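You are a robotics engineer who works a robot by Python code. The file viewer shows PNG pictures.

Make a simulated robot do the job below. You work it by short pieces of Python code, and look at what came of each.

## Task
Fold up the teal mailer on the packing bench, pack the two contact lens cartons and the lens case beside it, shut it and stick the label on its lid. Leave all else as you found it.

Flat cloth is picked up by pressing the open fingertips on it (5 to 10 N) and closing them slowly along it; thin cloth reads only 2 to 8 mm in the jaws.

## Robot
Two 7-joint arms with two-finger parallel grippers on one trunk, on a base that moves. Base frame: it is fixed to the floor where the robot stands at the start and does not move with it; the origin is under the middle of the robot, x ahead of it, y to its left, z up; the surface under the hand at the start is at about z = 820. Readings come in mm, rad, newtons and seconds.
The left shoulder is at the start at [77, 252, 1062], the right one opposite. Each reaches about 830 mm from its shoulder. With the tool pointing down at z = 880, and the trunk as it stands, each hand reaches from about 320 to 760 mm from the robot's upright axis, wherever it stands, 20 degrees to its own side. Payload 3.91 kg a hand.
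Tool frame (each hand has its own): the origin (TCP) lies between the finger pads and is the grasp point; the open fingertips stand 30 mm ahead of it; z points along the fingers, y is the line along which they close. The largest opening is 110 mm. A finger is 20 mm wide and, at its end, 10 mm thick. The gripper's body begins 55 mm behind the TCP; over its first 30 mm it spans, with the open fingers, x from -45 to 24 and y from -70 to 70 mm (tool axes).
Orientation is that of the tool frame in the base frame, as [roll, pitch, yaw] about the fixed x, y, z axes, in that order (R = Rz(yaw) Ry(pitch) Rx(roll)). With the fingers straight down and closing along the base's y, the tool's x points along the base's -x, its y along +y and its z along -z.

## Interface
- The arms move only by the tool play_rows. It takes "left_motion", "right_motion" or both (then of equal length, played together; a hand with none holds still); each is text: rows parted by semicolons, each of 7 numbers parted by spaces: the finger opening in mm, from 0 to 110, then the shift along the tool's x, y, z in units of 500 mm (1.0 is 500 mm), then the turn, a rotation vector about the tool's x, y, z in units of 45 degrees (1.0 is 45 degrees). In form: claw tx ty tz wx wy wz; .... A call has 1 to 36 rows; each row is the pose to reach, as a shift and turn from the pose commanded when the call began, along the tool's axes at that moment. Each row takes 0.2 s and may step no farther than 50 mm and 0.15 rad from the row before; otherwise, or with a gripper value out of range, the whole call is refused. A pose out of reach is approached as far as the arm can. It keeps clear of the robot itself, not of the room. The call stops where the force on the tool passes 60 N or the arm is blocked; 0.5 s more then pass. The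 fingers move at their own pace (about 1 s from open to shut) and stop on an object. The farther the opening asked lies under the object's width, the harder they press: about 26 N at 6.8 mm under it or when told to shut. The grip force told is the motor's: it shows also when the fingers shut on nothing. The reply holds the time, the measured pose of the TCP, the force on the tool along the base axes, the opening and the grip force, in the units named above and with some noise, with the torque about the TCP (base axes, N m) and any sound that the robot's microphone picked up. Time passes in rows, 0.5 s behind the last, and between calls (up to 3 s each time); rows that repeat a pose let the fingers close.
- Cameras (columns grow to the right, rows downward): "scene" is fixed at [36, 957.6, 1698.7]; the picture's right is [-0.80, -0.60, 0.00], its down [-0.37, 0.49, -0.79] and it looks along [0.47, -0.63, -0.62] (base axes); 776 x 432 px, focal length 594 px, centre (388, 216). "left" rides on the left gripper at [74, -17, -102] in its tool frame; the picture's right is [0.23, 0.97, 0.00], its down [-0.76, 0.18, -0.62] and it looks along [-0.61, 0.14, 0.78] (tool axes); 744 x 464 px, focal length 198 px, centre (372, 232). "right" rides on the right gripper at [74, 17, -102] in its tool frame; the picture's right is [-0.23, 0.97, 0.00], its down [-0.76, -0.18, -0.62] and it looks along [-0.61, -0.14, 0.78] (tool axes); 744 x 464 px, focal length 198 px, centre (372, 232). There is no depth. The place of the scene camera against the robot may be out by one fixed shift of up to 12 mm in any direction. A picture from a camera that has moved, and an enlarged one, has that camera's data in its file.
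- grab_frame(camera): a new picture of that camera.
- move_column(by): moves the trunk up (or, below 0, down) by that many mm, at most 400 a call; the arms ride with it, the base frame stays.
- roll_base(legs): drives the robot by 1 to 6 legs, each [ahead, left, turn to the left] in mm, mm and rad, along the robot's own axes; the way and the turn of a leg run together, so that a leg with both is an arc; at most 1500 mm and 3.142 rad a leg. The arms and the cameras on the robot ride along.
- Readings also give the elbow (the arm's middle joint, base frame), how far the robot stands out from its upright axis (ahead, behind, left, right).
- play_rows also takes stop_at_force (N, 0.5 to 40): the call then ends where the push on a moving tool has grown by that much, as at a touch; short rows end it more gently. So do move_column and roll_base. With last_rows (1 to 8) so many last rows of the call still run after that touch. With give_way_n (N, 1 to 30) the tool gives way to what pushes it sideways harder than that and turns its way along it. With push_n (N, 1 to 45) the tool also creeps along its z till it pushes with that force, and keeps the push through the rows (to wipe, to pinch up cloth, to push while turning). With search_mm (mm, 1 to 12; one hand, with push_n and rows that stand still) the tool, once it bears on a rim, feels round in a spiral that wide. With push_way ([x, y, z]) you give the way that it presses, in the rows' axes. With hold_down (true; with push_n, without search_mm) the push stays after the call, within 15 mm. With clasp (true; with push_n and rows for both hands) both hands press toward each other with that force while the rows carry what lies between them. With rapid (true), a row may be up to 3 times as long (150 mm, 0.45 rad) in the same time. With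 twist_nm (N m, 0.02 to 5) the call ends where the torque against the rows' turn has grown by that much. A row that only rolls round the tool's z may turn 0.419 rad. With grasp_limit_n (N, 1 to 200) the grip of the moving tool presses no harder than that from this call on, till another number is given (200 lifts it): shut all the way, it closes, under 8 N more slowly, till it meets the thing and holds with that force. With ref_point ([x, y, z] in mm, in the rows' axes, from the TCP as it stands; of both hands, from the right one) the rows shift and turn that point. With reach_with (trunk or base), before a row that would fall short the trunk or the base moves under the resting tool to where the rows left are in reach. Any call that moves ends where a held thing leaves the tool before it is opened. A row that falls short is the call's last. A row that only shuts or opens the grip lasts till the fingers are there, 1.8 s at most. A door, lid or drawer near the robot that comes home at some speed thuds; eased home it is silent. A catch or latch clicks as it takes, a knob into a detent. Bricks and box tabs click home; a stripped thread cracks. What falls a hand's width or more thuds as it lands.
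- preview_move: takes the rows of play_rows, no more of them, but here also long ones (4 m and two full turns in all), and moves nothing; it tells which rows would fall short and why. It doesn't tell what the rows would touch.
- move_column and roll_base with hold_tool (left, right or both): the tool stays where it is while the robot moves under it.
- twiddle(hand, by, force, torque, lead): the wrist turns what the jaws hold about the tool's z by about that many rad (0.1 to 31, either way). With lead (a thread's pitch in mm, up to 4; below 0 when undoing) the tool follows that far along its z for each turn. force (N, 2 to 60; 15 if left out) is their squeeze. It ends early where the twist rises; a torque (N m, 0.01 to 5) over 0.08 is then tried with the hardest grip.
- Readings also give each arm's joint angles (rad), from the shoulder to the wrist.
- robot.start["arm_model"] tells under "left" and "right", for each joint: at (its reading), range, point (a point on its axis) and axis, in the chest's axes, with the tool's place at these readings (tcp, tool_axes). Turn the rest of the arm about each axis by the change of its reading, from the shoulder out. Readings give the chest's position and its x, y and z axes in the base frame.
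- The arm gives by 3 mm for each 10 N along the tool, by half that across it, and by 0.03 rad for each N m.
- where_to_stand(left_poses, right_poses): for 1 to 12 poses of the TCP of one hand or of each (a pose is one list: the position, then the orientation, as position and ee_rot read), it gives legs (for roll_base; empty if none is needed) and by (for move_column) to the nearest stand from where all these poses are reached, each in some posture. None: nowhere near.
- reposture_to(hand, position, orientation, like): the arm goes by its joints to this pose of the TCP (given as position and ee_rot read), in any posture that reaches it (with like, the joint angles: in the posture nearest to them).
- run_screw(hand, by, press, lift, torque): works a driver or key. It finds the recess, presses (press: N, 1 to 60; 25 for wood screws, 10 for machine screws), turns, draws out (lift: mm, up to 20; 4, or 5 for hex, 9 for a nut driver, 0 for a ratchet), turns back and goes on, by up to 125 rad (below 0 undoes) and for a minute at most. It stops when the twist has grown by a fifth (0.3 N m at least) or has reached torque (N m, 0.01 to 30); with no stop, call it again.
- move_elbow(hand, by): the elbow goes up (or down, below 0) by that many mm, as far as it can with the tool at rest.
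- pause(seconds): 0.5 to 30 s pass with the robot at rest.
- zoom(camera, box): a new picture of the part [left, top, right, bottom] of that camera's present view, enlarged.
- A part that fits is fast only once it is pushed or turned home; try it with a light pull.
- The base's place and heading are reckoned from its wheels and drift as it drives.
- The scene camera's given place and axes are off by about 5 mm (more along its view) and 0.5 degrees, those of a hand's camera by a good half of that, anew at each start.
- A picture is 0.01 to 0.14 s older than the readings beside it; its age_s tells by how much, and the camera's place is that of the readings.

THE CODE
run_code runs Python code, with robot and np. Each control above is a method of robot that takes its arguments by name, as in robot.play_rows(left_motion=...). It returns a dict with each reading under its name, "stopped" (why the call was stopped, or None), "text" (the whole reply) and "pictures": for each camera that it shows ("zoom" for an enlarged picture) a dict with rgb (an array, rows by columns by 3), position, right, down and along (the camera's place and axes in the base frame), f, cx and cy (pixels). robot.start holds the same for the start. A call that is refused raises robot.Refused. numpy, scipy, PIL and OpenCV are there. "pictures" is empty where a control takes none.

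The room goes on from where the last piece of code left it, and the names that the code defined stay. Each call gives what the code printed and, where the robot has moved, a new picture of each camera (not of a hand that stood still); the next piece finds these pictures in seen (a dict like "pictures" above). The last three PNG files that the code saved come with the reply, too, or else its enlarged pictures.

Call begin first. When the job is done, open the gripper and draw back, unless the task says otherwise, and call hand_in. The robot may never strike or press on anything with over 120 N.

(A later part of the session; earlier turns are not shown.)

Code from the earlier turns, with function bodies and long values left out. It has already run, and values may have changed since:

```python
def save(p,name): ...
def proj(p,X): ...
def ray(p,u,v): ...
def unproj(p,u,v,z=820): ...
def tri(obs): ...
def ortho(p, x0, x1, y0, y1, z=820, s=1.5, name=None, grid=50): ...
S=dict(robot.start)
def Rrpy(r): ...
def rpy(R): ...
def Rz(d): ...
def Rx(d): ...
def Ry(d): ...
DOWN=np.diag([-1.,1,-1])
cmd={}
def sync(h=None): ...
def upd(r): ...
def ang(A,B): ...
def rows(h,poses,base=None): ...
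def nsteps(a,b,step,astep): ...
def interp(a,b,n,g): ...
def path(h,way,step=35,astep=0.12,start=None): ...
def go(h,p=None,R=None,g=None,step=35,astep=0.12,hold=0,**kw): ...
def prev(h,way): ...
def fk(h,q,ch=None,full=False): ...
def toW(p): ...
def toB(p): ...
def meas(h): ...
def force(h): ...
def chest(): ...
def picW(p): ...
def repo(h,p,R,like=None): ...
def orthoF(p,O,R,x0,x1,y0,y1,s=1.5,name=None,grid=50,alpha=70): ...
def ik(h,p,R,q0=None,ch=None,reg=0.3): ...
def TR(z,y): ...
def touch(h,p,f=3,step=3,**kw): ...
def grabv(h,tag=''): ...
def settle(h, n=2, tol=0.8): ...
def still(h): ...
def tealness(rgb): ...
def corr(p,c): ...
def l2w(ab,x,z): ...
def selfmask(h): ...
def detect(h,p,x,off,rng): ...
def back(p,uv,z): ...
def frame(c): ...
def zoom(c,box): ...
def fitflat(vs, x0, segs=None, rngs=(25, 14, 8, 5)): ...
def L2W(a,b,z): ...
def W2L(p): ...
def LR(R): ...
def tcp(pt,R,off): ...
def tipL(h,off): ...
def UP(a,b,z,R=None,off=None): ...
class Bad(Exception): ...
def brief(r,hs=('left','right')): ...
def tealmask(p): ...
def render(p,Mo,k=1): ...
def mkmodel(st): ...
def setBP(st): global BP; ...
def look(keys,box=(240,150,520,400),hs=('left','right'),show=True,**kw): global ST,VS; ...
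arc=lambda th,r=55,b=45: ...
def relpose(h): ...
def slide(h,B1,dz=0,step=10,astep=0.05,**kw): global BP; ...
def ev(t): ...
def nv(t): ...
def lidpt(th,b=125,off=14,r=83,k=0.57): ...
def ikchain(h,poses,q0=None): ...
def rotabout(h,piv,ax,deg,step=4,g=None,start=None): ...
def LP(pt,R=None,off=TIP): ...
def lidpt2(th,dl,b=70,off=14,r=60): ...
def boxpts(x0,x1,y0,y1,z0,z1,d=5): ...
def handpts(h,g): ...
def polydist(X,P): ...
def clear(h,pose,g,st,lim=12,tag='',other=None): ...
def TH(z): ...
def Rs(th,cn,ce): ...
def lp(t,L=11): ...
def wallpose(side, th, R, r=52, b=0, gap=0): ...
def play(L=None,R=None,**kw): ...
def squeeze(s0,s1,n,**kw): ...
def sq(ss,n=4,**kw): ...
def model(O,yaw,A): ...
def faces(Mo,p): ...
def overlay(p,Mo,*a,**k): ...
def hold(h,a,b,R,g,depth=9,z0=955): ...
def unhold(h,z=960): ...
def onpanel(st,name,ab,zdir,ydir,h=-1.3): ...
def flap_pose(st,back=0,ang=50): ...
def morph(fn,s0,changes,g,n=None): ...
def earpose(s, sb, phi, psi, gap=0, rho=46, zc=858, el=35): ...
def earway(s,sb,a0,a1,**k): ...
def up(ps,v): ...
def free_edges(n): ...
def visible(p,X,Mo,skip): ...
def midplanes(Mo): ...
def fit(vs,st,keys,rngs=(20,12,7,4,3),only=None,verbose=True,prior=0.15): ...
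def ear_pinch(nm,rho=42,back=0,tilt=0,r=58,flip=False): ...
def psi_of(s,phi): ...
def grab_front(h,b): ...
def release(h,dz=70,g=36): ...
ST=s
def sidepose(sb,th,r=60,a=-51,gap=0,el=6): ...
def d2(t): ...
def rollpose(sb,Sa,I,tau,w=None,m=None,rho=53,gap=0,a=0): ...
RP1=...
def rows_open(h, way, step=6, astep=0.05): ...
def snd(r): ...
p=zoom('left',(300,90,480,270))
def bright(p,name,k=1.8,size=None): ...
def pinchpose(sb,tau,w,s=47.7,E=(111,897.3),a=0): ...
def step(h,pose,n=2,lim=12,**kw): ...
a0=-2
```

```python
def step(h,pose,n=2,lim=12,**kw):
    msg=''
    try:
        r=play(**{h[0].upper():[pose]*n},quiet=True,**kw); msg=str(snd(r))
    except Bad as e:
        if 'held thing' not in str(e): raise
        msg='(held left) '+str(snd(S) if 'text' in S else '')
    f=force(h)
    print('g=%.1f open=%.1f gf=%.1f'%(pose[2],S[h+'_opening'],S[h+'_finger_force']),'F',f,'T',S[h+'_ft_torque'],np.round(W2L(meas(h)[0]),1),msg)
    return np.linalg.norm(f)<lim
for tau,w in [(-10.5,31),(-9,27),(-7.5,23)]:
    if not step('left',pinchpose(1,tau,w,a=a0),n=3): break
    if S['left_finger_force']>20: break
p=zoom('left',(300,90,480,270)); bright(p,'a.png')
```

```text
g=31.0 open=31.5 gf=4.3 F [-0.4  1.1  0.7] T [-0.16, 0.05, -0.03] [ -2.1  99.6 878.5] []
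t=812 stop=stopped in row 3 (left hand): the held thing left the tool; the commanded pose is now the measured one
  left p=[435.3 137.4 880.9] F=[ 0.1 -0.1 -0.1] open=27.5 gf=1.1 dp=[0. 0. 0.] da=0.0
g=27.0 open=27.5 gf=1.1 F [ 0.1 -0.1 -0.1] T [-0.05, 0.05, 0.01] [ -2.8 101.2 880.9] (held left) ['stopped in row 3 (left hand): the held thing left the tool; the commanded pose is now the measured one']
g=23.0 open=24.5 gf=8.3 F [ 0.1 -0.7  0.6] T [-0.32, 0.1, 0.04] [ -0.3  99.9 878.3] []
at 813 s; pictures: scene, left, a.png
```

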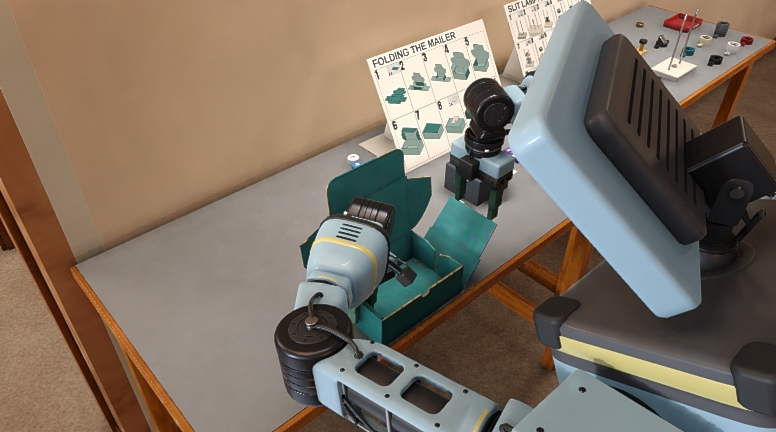

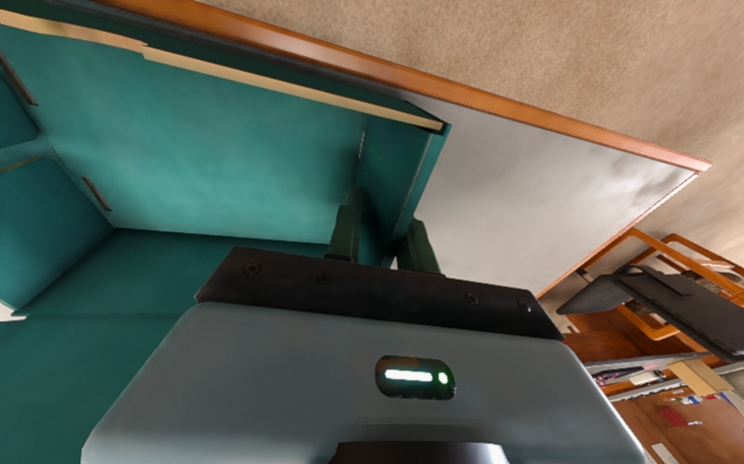

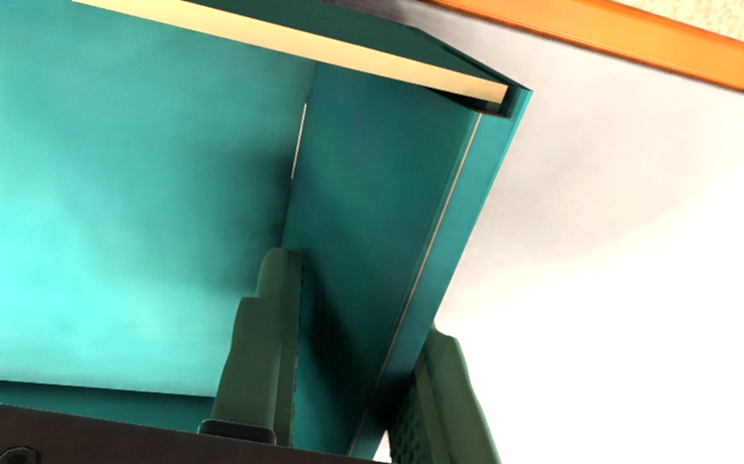

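```python
ST.update(Sl=89,Il=163,roll=0.5,z=0.5)
look(['x','y','yaw','roll','z'],box=(280,200,480,380))
```

```text
x=440.8(0.1) y=36.7(0.3) yaw=0.2(0.1) roll=0.1(0.1) z=0.0(0.4) n=305 ridge=34 med=0.71
at 813 s; pictures: scene, a.png, b.png, c.png
```

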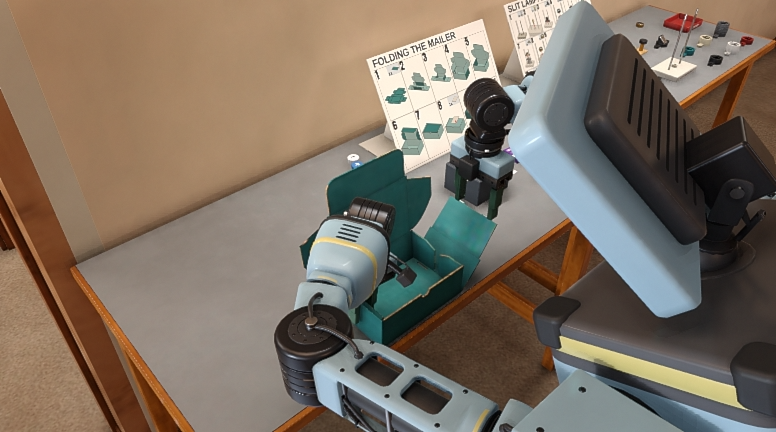

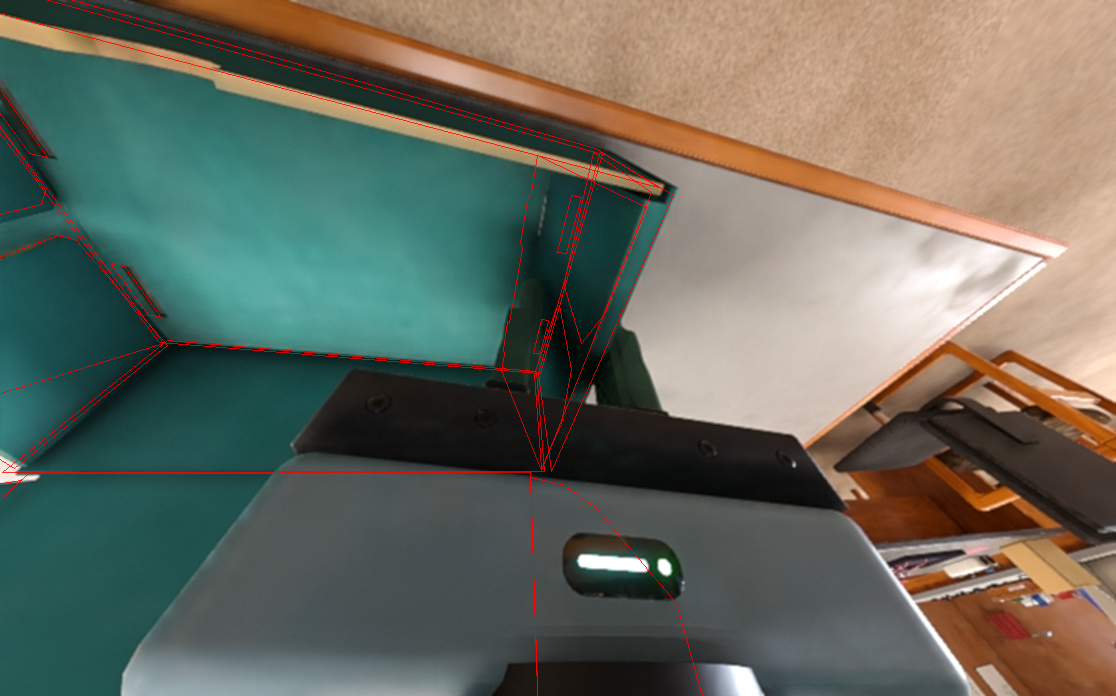

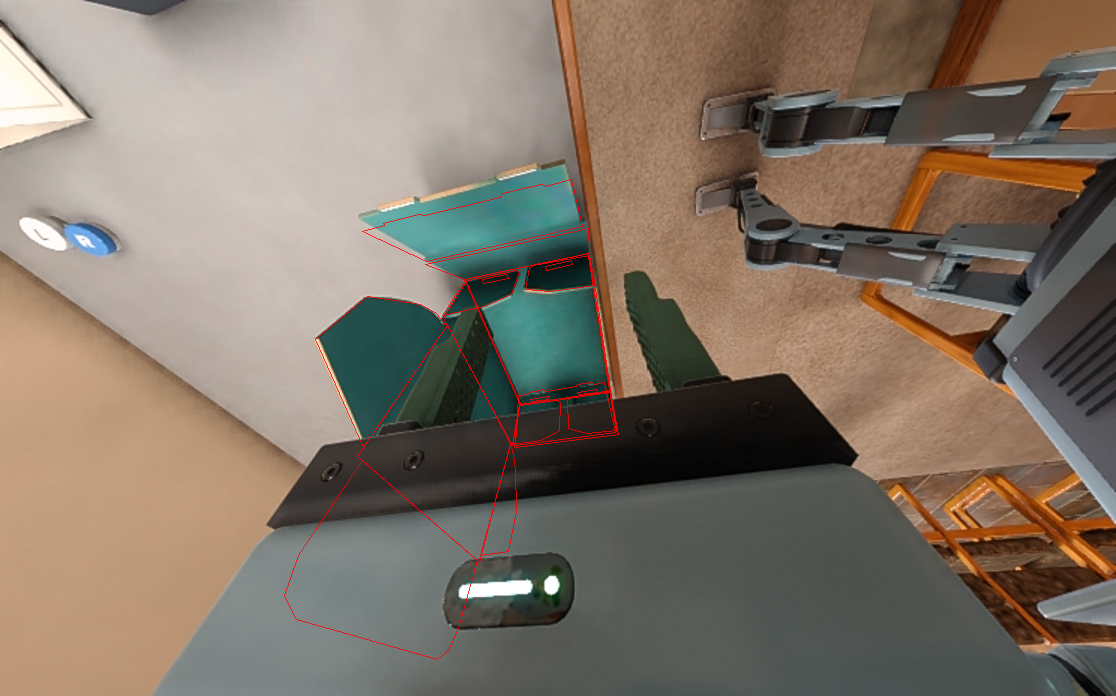

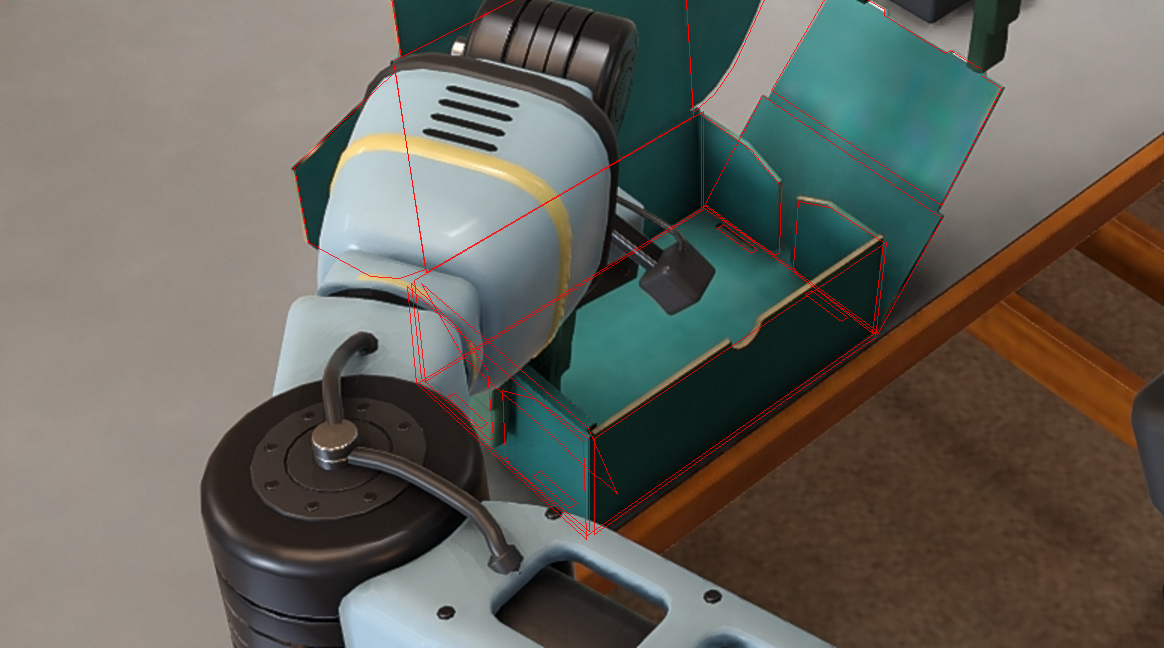

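```python
ST.update(roll=0,z=0); setBP(ST); a0=-2.5
for tau,w in [(-6,19.5),(-4.5,16),(-3,12.5),(-1.5,9)]:
    if not step('left',pinchpose(1,tau,w,a=a0,E=(110.5,897.3)),n=3): break
    if S['left_finger_force']>22: break
p=zoom('left',(300,90,480,270)); bright(p,'a.png')
```

```text
g=19.5 open=20.9 gf=4.1 F [-0.7 -0.2  2.4] T [-0.24, 0.06, 0.0] [ -2.8 101.4 879.5] []
g=16.0 open=17.9 gf=8.2 F [-0.9 -0.3  2. ] T [-0.3, 0.11, -0.04] [ -2.4 101.8 878.5] []
g=12.5 open=14.2 gf=4.0 F [-0.4  0.   2.6] T [-0.2, 0.02, -0.01] [ -1.5 105.1 877.8] []
t=817 stop=stopped in row 3 (left hand): the held thing left the tool; the commanded pose is now the measured one
  left p=[438.8 143.2 878.1] F=[1.2 0.  0.3] open=12.3 gf=0.0 dp=[0. 0. 0.] da=0.0
  >> heard: click, click
g=9.0 open=12.3 gf=0.0 F [1.2 0.  0.3] T [0.04, 0.0, 0.01] [ -1.7 106.5 878.1] (held left) ['heard: click, click', 'stopped in row 3 (left hand): the held thing left the tool; the commanded pose is now the measured one']
at 817 s; pictures: scene, left, a.png
```

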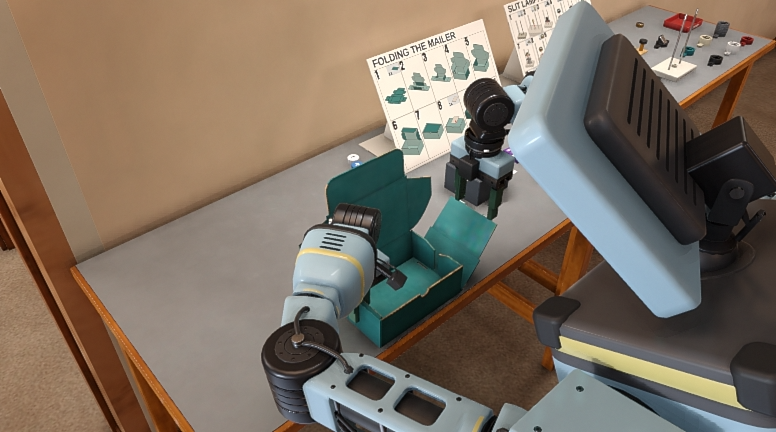

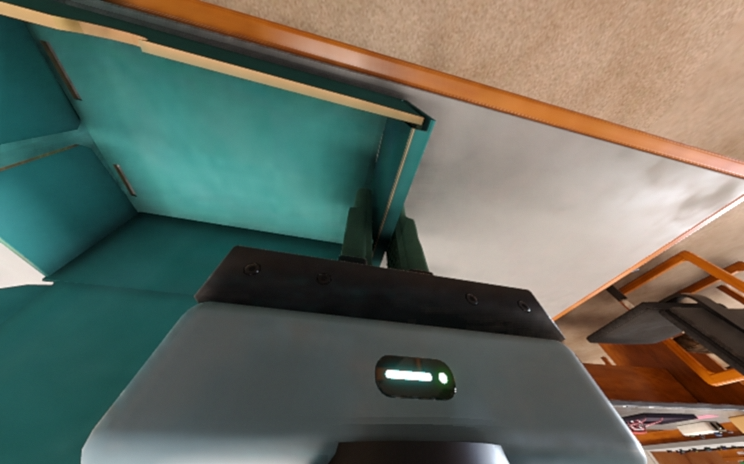

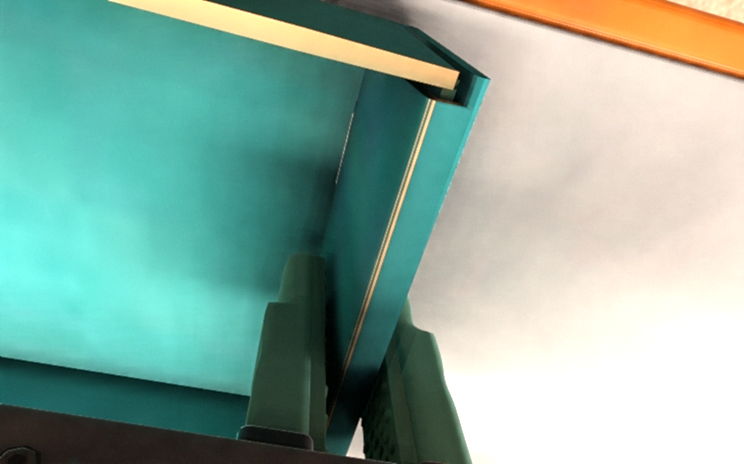

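```python
step('left',pinchpose(1,0,4,a=a0,E=(107,897.3)),n=5)
print(S['left_opening'])
sync('left'); go('left',g=30,hold=3,quiet=True)
p=zoom('left',(300,90,480,270)); bright(p,'d.png')
go('left',L2W(-10,104,960),step=15,quiet=True)
go('left',L2W(-30,70,1010),LR(DOWN),step=20,quiet=True)
ST.update(Sl=90,Il=180)
look(['x','y','yaw','F','B'],box=(280,200,480,380),show=False)
bright(VS[0][1],'a.png',1.5,(1116,696)); overlay(VS[2][1],mkmodel(ST),'b.png',k=1.5); bright(zoom('left',(300,90,480,270)),'c.png')
```

```text
g=4.0 open=9.0 gf=17.6 F [0.4 0.4 0. ] T [0.09, 0.01, -0.03] [ -2.2 104.4 880.6] []
9.0
x=442.5(0.2) y=35.4(0.3) yaw=-0.6(0.1) F=91.9(0.3) B=85.6(0.2) n=294 ridge=49 med=0.81
at 823 s; pictures: scene, left, a.png, b.png, c.png
```

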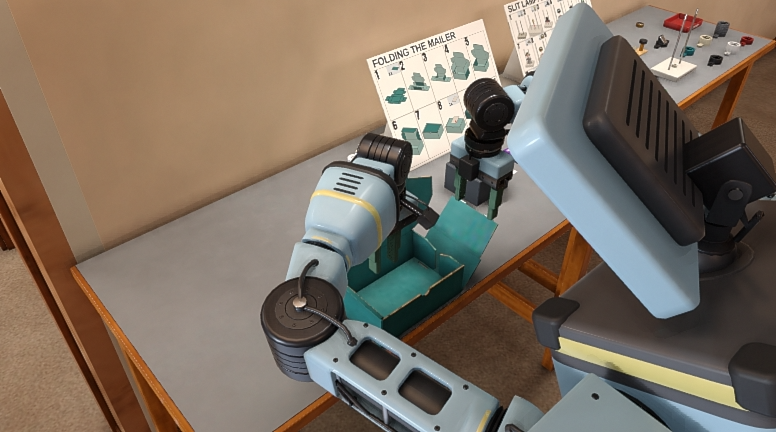

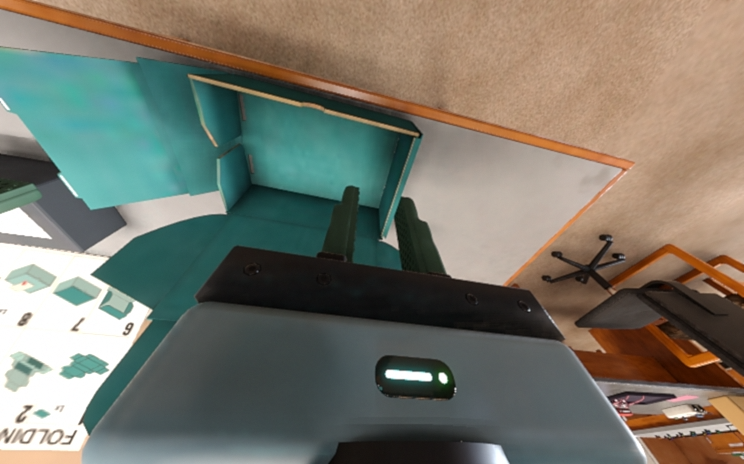

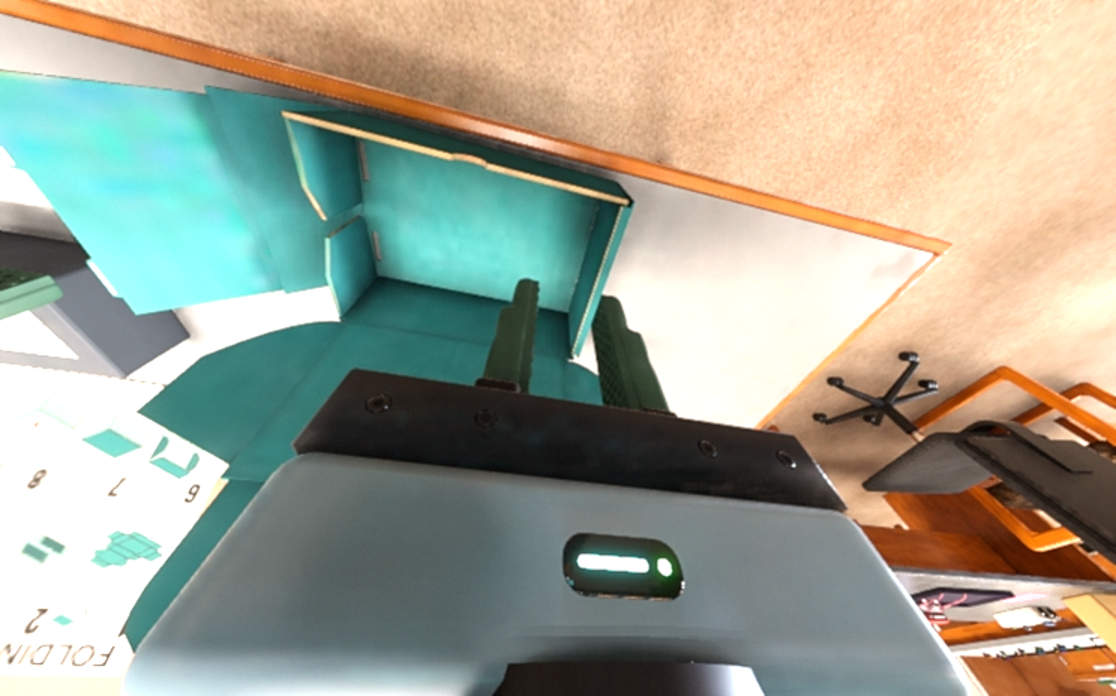

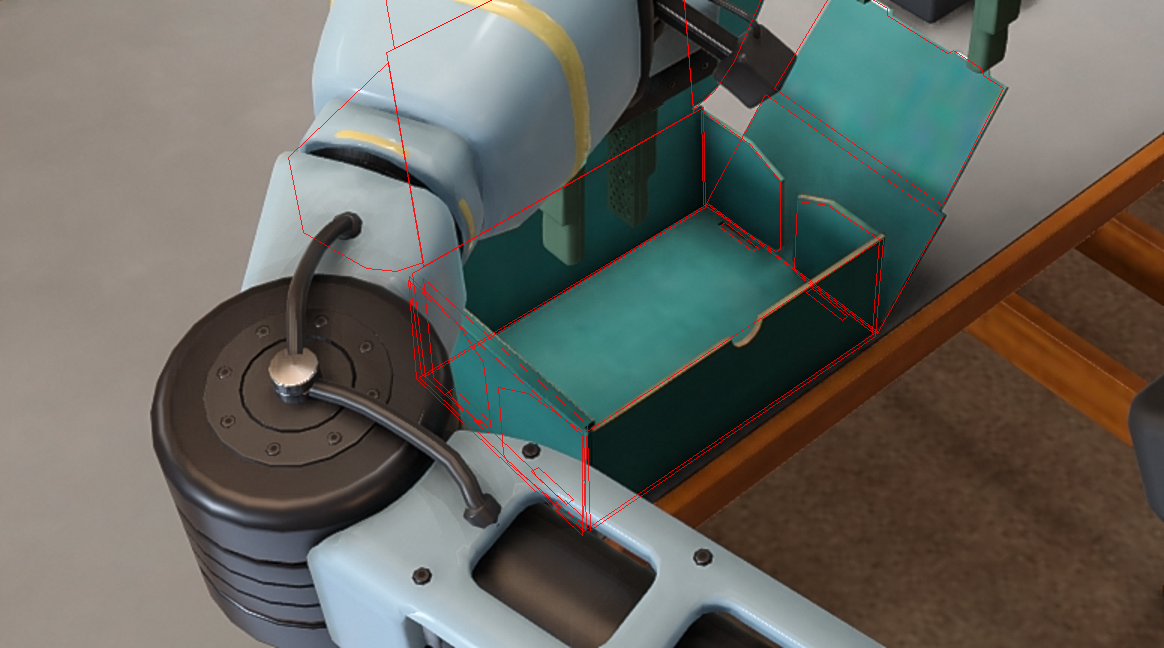

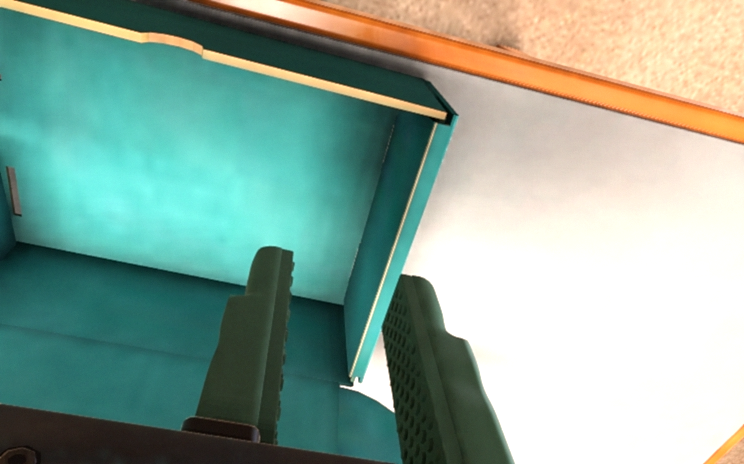

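```python
Rh=LR(Rz(-90)@DOWN)
clear('left',(L2W(-10,58,852),Rh),70,ST,tag='hold',lim=15)
wayR=[rollpose(-1,Sa,I,tau,w=72) for Sa,I,tau in RP1]
print(S['right_joint angles'])
try: print(ikchain('right',[w[:2] for w in [rollpose(-1,54,0,45,w=72,gap=30)]+wayR+[pinchpose(-1,-12,39),pinchpose(-1,0,9)]],S['right_joint angles']))
except Exception as e: print(e)
for w,(Sa,I,tau) in zip(wayR,RP1):
    clear('right',w,72,{**ST,'Sr':Sa,'Ir':I},lim=8,tag=str((Sa,I)),other=(L2W(-10,58,852),Rh,70))
```

```text
hold tip-TABLE 2; tip-base 1; tip-F 12; finger-F 7; body-F 12
[2.054, 0.534, -1.37, 1.599, 1.595, -1.782, -0.52]
[1.64, 0.88, -1.26, 1.32, 2.08, -1.24, 0.27] err 0.0 elbow [ 145.7 -458.9 1060.8] wrist [ 438.7 -364.6 1037.5]
[1.67, 0.86, -1.26, 1.36, 2.07, -1.23, 0.33] err 0.0 elbow [ 151.2 -455.1 1065.2] wrist [ 438.9 -343.9 1052. ]
[1.72, 0.84, -1.28, 1.41, 2.01, -1.23, 0.44] err 0.0 elbow [ 160.  -449.6 1075.9] wrist [ 439.1 -317.7 1076. ]
[1.77, 0.81, -1.31, 1.44, 1.96, -1.24, 0.54] err 0.0 elbow [ 170.7 -440.8 1085.3] wrist [ 439.4 -289.3 1095.5]
[1.82, 0.77, -1.34, 1.46, 1.91, -1.25, 0.62] err 0.0 elbow [ 181.3 -430.4 1093.4] wrist [ 439.7 -262.2 1109.9]
[1.86, 0.72, -1.36, 1.47, 1.86, -1.26, 0.7] err 0.0 elbow [ 193.  -416.9 1100.6] wrist [ 440.  -232.9 1120.9]
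[1.89, 0.66, -1.39, 1.47, 1.82, -1.28, 0.77] err 0.0 elbow [ 204.7 -401.2 1106.8] wrist [ 440.2 -202.9 1127.8]
[1.9, 0.63, -1.41, 1.47, 1.79, -1.28, 0.8] err 0.0 elbow [ 210.8 -391.9 1109.7] wrist [ 440.4 -186.5 1129.3]
[1.91, 0.59, -1.43, 1.46, 1.77, -1.29, 0.83] err 0.0 elbow [ 216.5 -382.4 1111.8] wrist [ 440.6 -170.8 1128.7]
[1.92, 0.56, -1.45, 1.45, 1.74, -1.3, 0.86] err 0.0 elbow [ 221.6 -373.1 1113.1] wrist [ 440.7 -156.  1126.2]
[1.92, 0.54, -1.46, 1.44, 1.72, -1.3, 0.87] err 0.0 elbow [ 224.9 -366.2 1111.3] wrist [ 440.8 -145.8 1119.9]
[1.92, 0.52, -1.48, 1.43, 1.71, -1.29, 0.88] err 0.0 elbow [ 227.4 -360.5 1109.4] wrist [ 440.9 -137.5 1113.2]
[1.91, 0.51, -1.49, 1.42, 1.69, -1.29, 0.89] err 0.0 elbow [ 229.4 -355.7 1107.2] wrist [ 440.9 -131.  1106. ]
[1.9, 0.49, -1.5, 1.41, 1.68, -1.28, 0.9] err 0.0 elbow [ 230.8 -351.9 1104.7] wrist [ 441.  -125.9 1098.5]
[1.98, 0.21, -1.75, 1.22, 1.48, -1.56, 1.03] err 0.0 elbow [ 256.7 -260.6 1120.4] wrist [ 442.   -20.8 1061.8]
[1.95, 0.35, -1.67, 1.32, 1.53, -1.43, 0.99] err 0.0 elbow [ 247.2 -307.  1113.3] wrist [ 441.5  -71.2 1069.6]
None
(52, 0) tip-Ir 1
(60, 5) tip-Ir 0
(68, 9) tip-Ir 0
(75, 12) tip-Ir 0
(82, 16) tip-Ir 1
(89, 20) tip-Ir 1
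(89, 30) tip-Ir 1
(89, 40) tip-Ir 1
(89, 50) tip-Ir 1
(89, 60) tip-Ir 2
(89, 70) tip-Ir 3
(89, 80) tip-Ir 3
(89, 90) tip-Ir 3
at 823 s; pictures: none, as the robot has not moved
```

```python
go('right',L2W(-20,-290,1030),LR(Rx(20)@DOWN),72,step=30,quiet=True)
go('left',L2W(-12,58,990),Rh,66,step=25,quiet=True)
hold('left',-6,58,Rh,66)
look(['x','y','yaw','Sr'],box=(280,160,540,380),show=False)
pfar=rollpose(-1,54,0,45,w=72,gap=30); p0=rollpose(-1,54,0,45,w=72,gap=8)
P=path('right',[(L2W(0,-290,1010),pfar[1],72),(pfar[0],pfar[1],72)],step=25)
for q in P[::2]: clear('right',q,72,ST,tag='p')
r=play(R=P,quiet=True)
go('right',p0[0],p0[1],72,step=8,quiet=True); settle('right')
print(force('left'),force('right'))
look(['x','y','yaw','Sr'],box=(280,160,540,380))
```

```text
t=835 stop=None
  left p=[436.3  94.7 853.2] F=[-1.5  3.2 17.7] open=65.7 gf=0.0 dp=[-0.8  1.2  9.6] da=0.4
x=438.3(0.3) y=36.1(0.2) yaw=0.4(0.1) Sr=53.2(0.5) n=263 ridge=23 med=0.92
p 
p 
p 
p 
p 
[-2.1  3.3 17.1] [0.7 0.4 0.4]
x=437.4(0.2) y=35.9(0.2) yaw=0.5(0.1) Sr=52.0(0.1) n=213 ridge=19 med=0.92
at 841 s; pictures: scene, right, left, a.png, b.png, c.png
```

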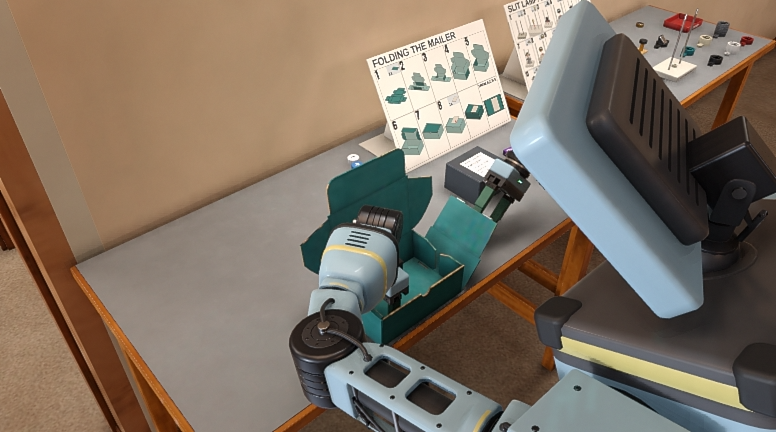

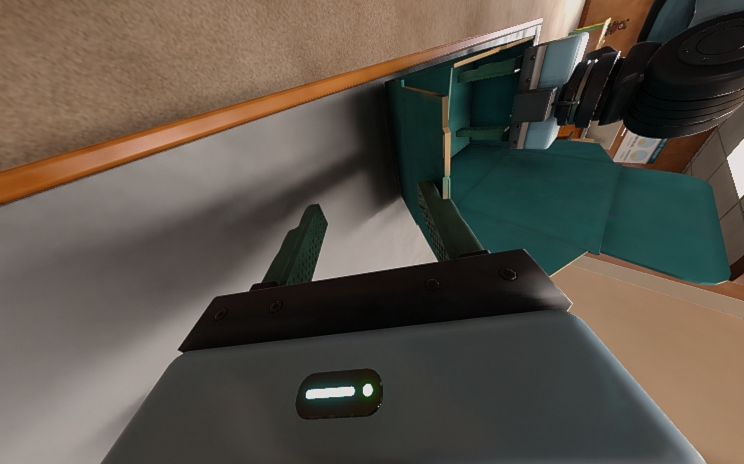

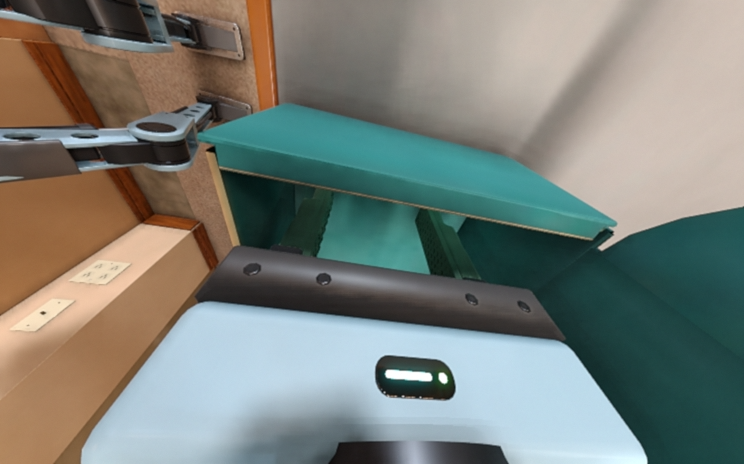

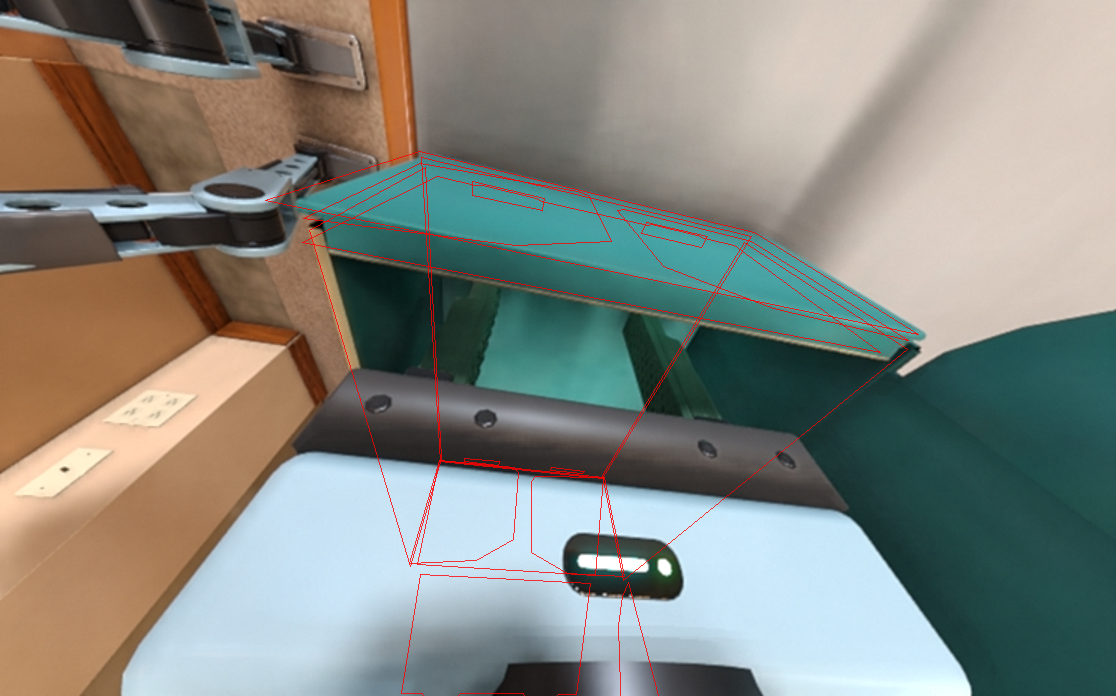

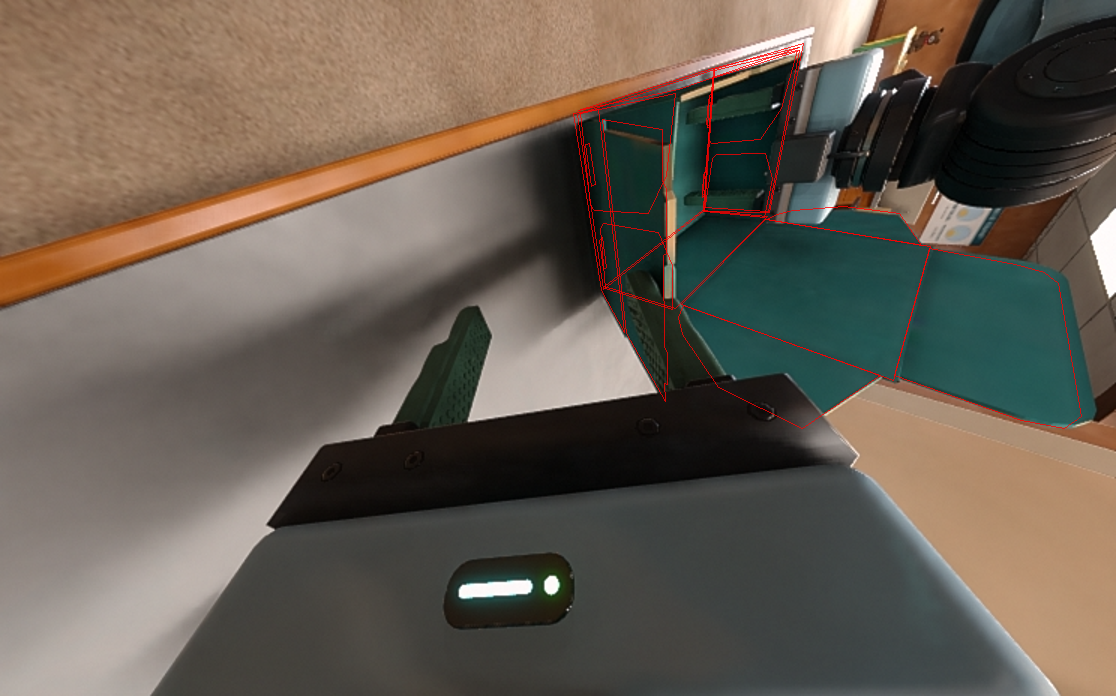

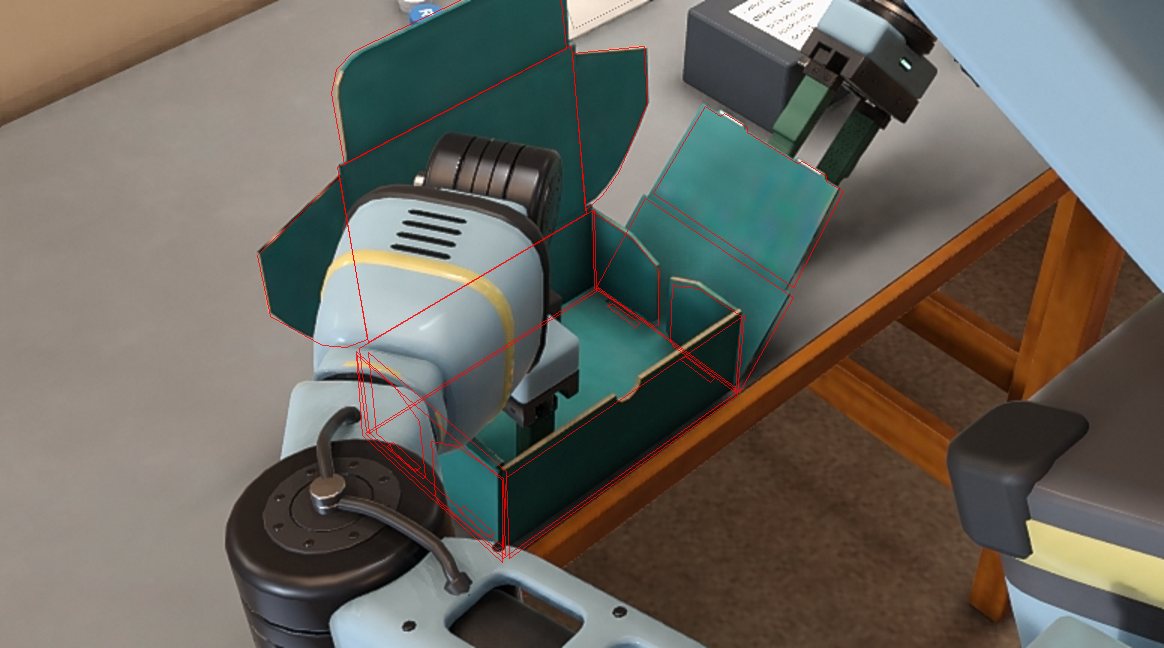

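```python
ST.update(x=441,B=87,F=91)
ST=fit(VS,ST,['x','y','yaw','B','L','F','Sr'],rngs=(7,4,3)); setBP(ST)
way=[rollpose(-1,Sa,I,tau,w=72) for Sa,I,tau in [(54,0,45)]+RP1[1:7]]
r=play(R=path('right',way,step=8,astep=0.05),stop_at_force=10)
if not r['stopped']:
    way=[rollpose(-1,Sa,I,tau,w=72) for Sa,I,tau in RP1[7:12]]
    r=play(R=path('right',way,step=6,astep=0.05),stop_at_force=8)
print(r['stopped'],force('left'),force('right'))
ST.update(Sr=89,Ir=75)
look(['Sr','Ir'],box=(300,180,520,370),rngs=(7,4,3))
```

```text
x=443.1(0.2) y=36.2(0.2) yaw=-0.2(0.1) B=86.2(0.3) L=-1.7(0.4) F=90.5(0.3) Sr=52.0(0.1) n=347 ridge=44 med=0.62
t=846 stop=None
  right p=[440.  -98.7 961.6] F=[ 1.  -0.4  0.8] open=71.5 gf=0.1 dp=[-2.6 -2.2  0.1] da=0.5
t=849 stop=None
  right p=[441.7 -61.  928.4] F=[-0.4  0.4  2.2] open=71.9 gf=0.4 dp=[-1.   1.1 -0.2] da=0.2
None [-1.3  1.6 16.6] [-0.4  0.4  2.2]
Sr=90.2(0.2) Ir=77.7(0.6) n=217 ridge=38 med=0.63
at 849 s; pictures: scene, right, a.png, b.png, c.png
```

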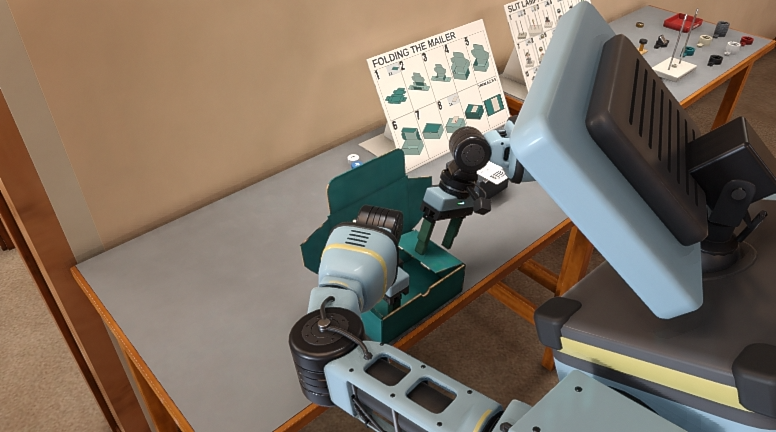

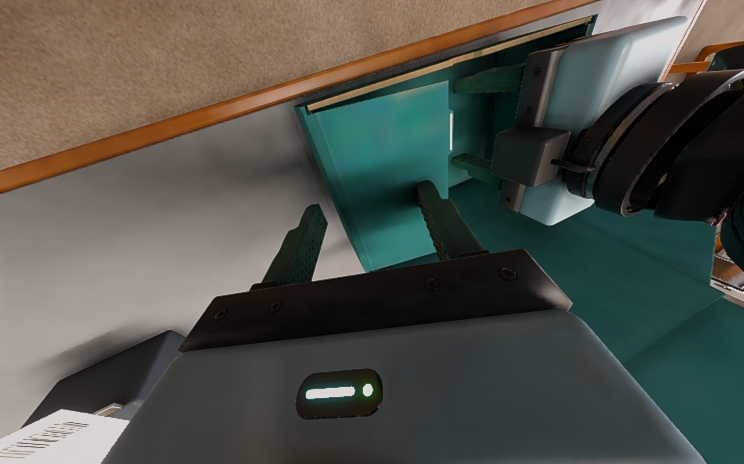

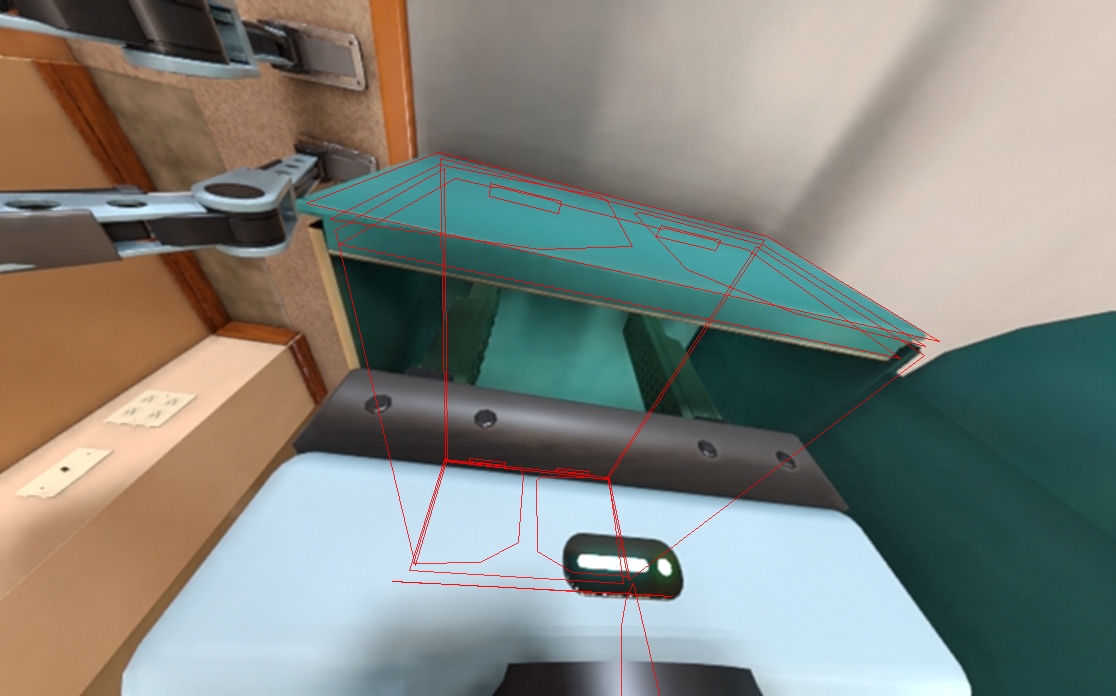

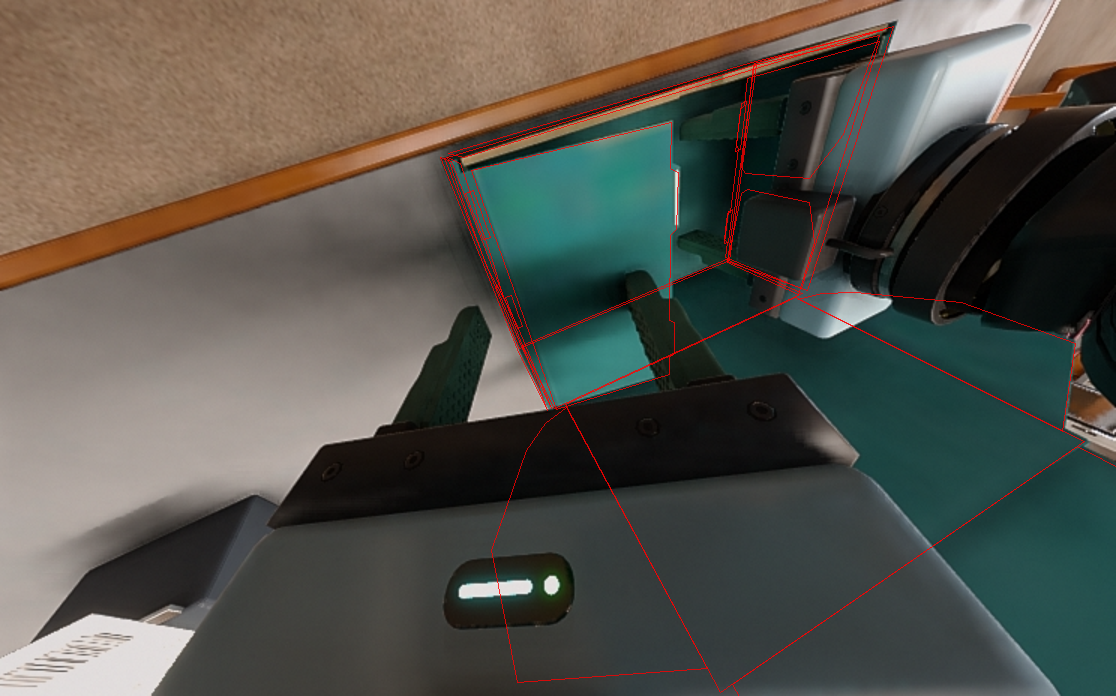

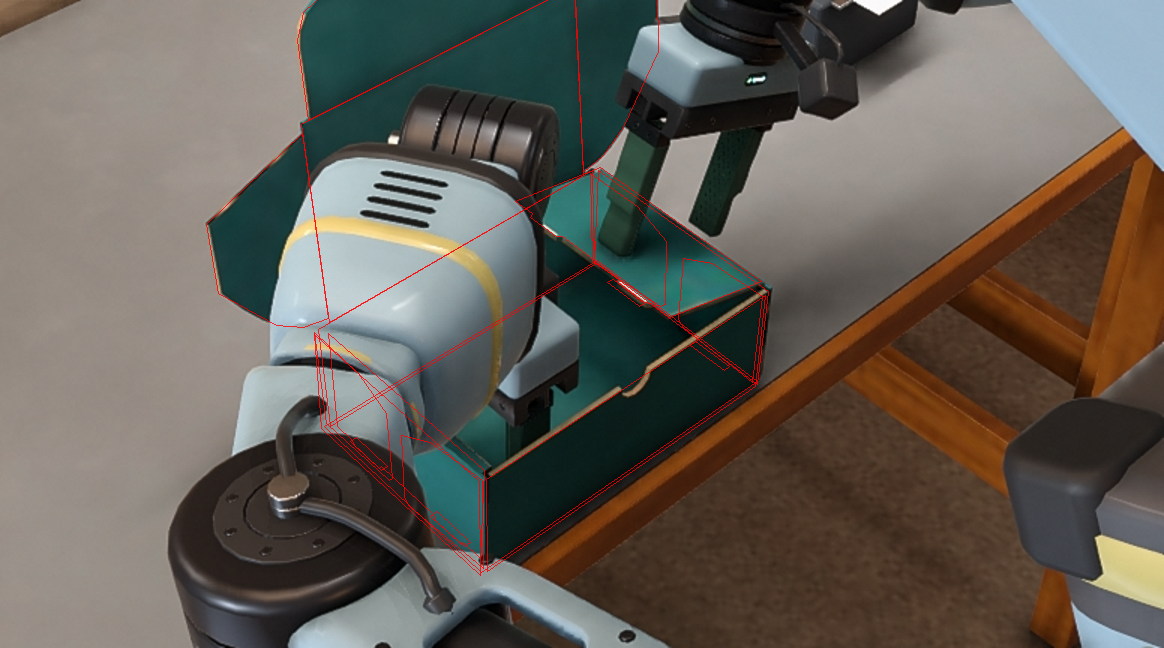

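```python
ok=True
for q in [rollpose(-1,89,90,20,w=72)]+[rollpose(-1,89,I,tau,m=m) for I,tau,m in [(100,19,7),(110,18,4),(120,16,3),(130,14,2.5),(137,12,2.4),(143,10,2.2),(150,7,2),(155,3,1.8)]]:
    if not step('right',q,n=2,lim=8): ok=False; break
print(ok,force('left'))
ST.update(Sr=88,Ir=153)
look([],box=(300,180,520,370))
```

```text
g=72.0 open=72.1 gf=0.7 F [1.  0.4 1.1] T [0.1, 0.01, -0.05] [ -1.2 -96.6 920. ] []
g=68.1 open=68.2 gf=1.0 F [-0.2 -0.   1.9] T [0.06, 0.01, 0.0] [ -1.1 -93.8 911.6] []
g=62.8 open=63.1 gf=0.7 F [-0.9  0.6  1.7] T [0.07, -0.01, 0.0] [ -0.2 -94.1 904.2] []
g=57.8 open=57.2 gf=0.6 F [-0.5  1.2  2.2] T [0.08, -0.01, 0.0] [ -0.8 -93.7 897.2] []
g=51.9 open=51.8 gf=0.9 F [0.  1.3 2.3] T [0.09, 0.01, -0.04] [  0.1 -94.9 890.7] []
g=47.2 open=47.1 gf=0.7 F [-1.1  0.1  3.2] T [0.09, -0.02, 0.0] [  0.4 -96.1 887. ] []
g=42.7 open=43.3 gf=0.6 F [0.7 1.5 2.1] T [0.06, -0.04, 0.0] [ -0.2 -96.  884.7] []
g=37.0 open=37.5 gf=0.5 F [-0.3  1.5  1.5] T [0.09, -0.06, 0.02] [ -0.1 -96.7 880.6] []
g=32.6 open=32.9 gf=0.8 F [1.8 1.2 0.8] T [0.04, -0.08, -0.03] [ -0.5 -96.9 880.3] []
True [-1.3  3.6 17.4]
at 856 s; pictures: scene, right, a.png, b.png, c.png
```

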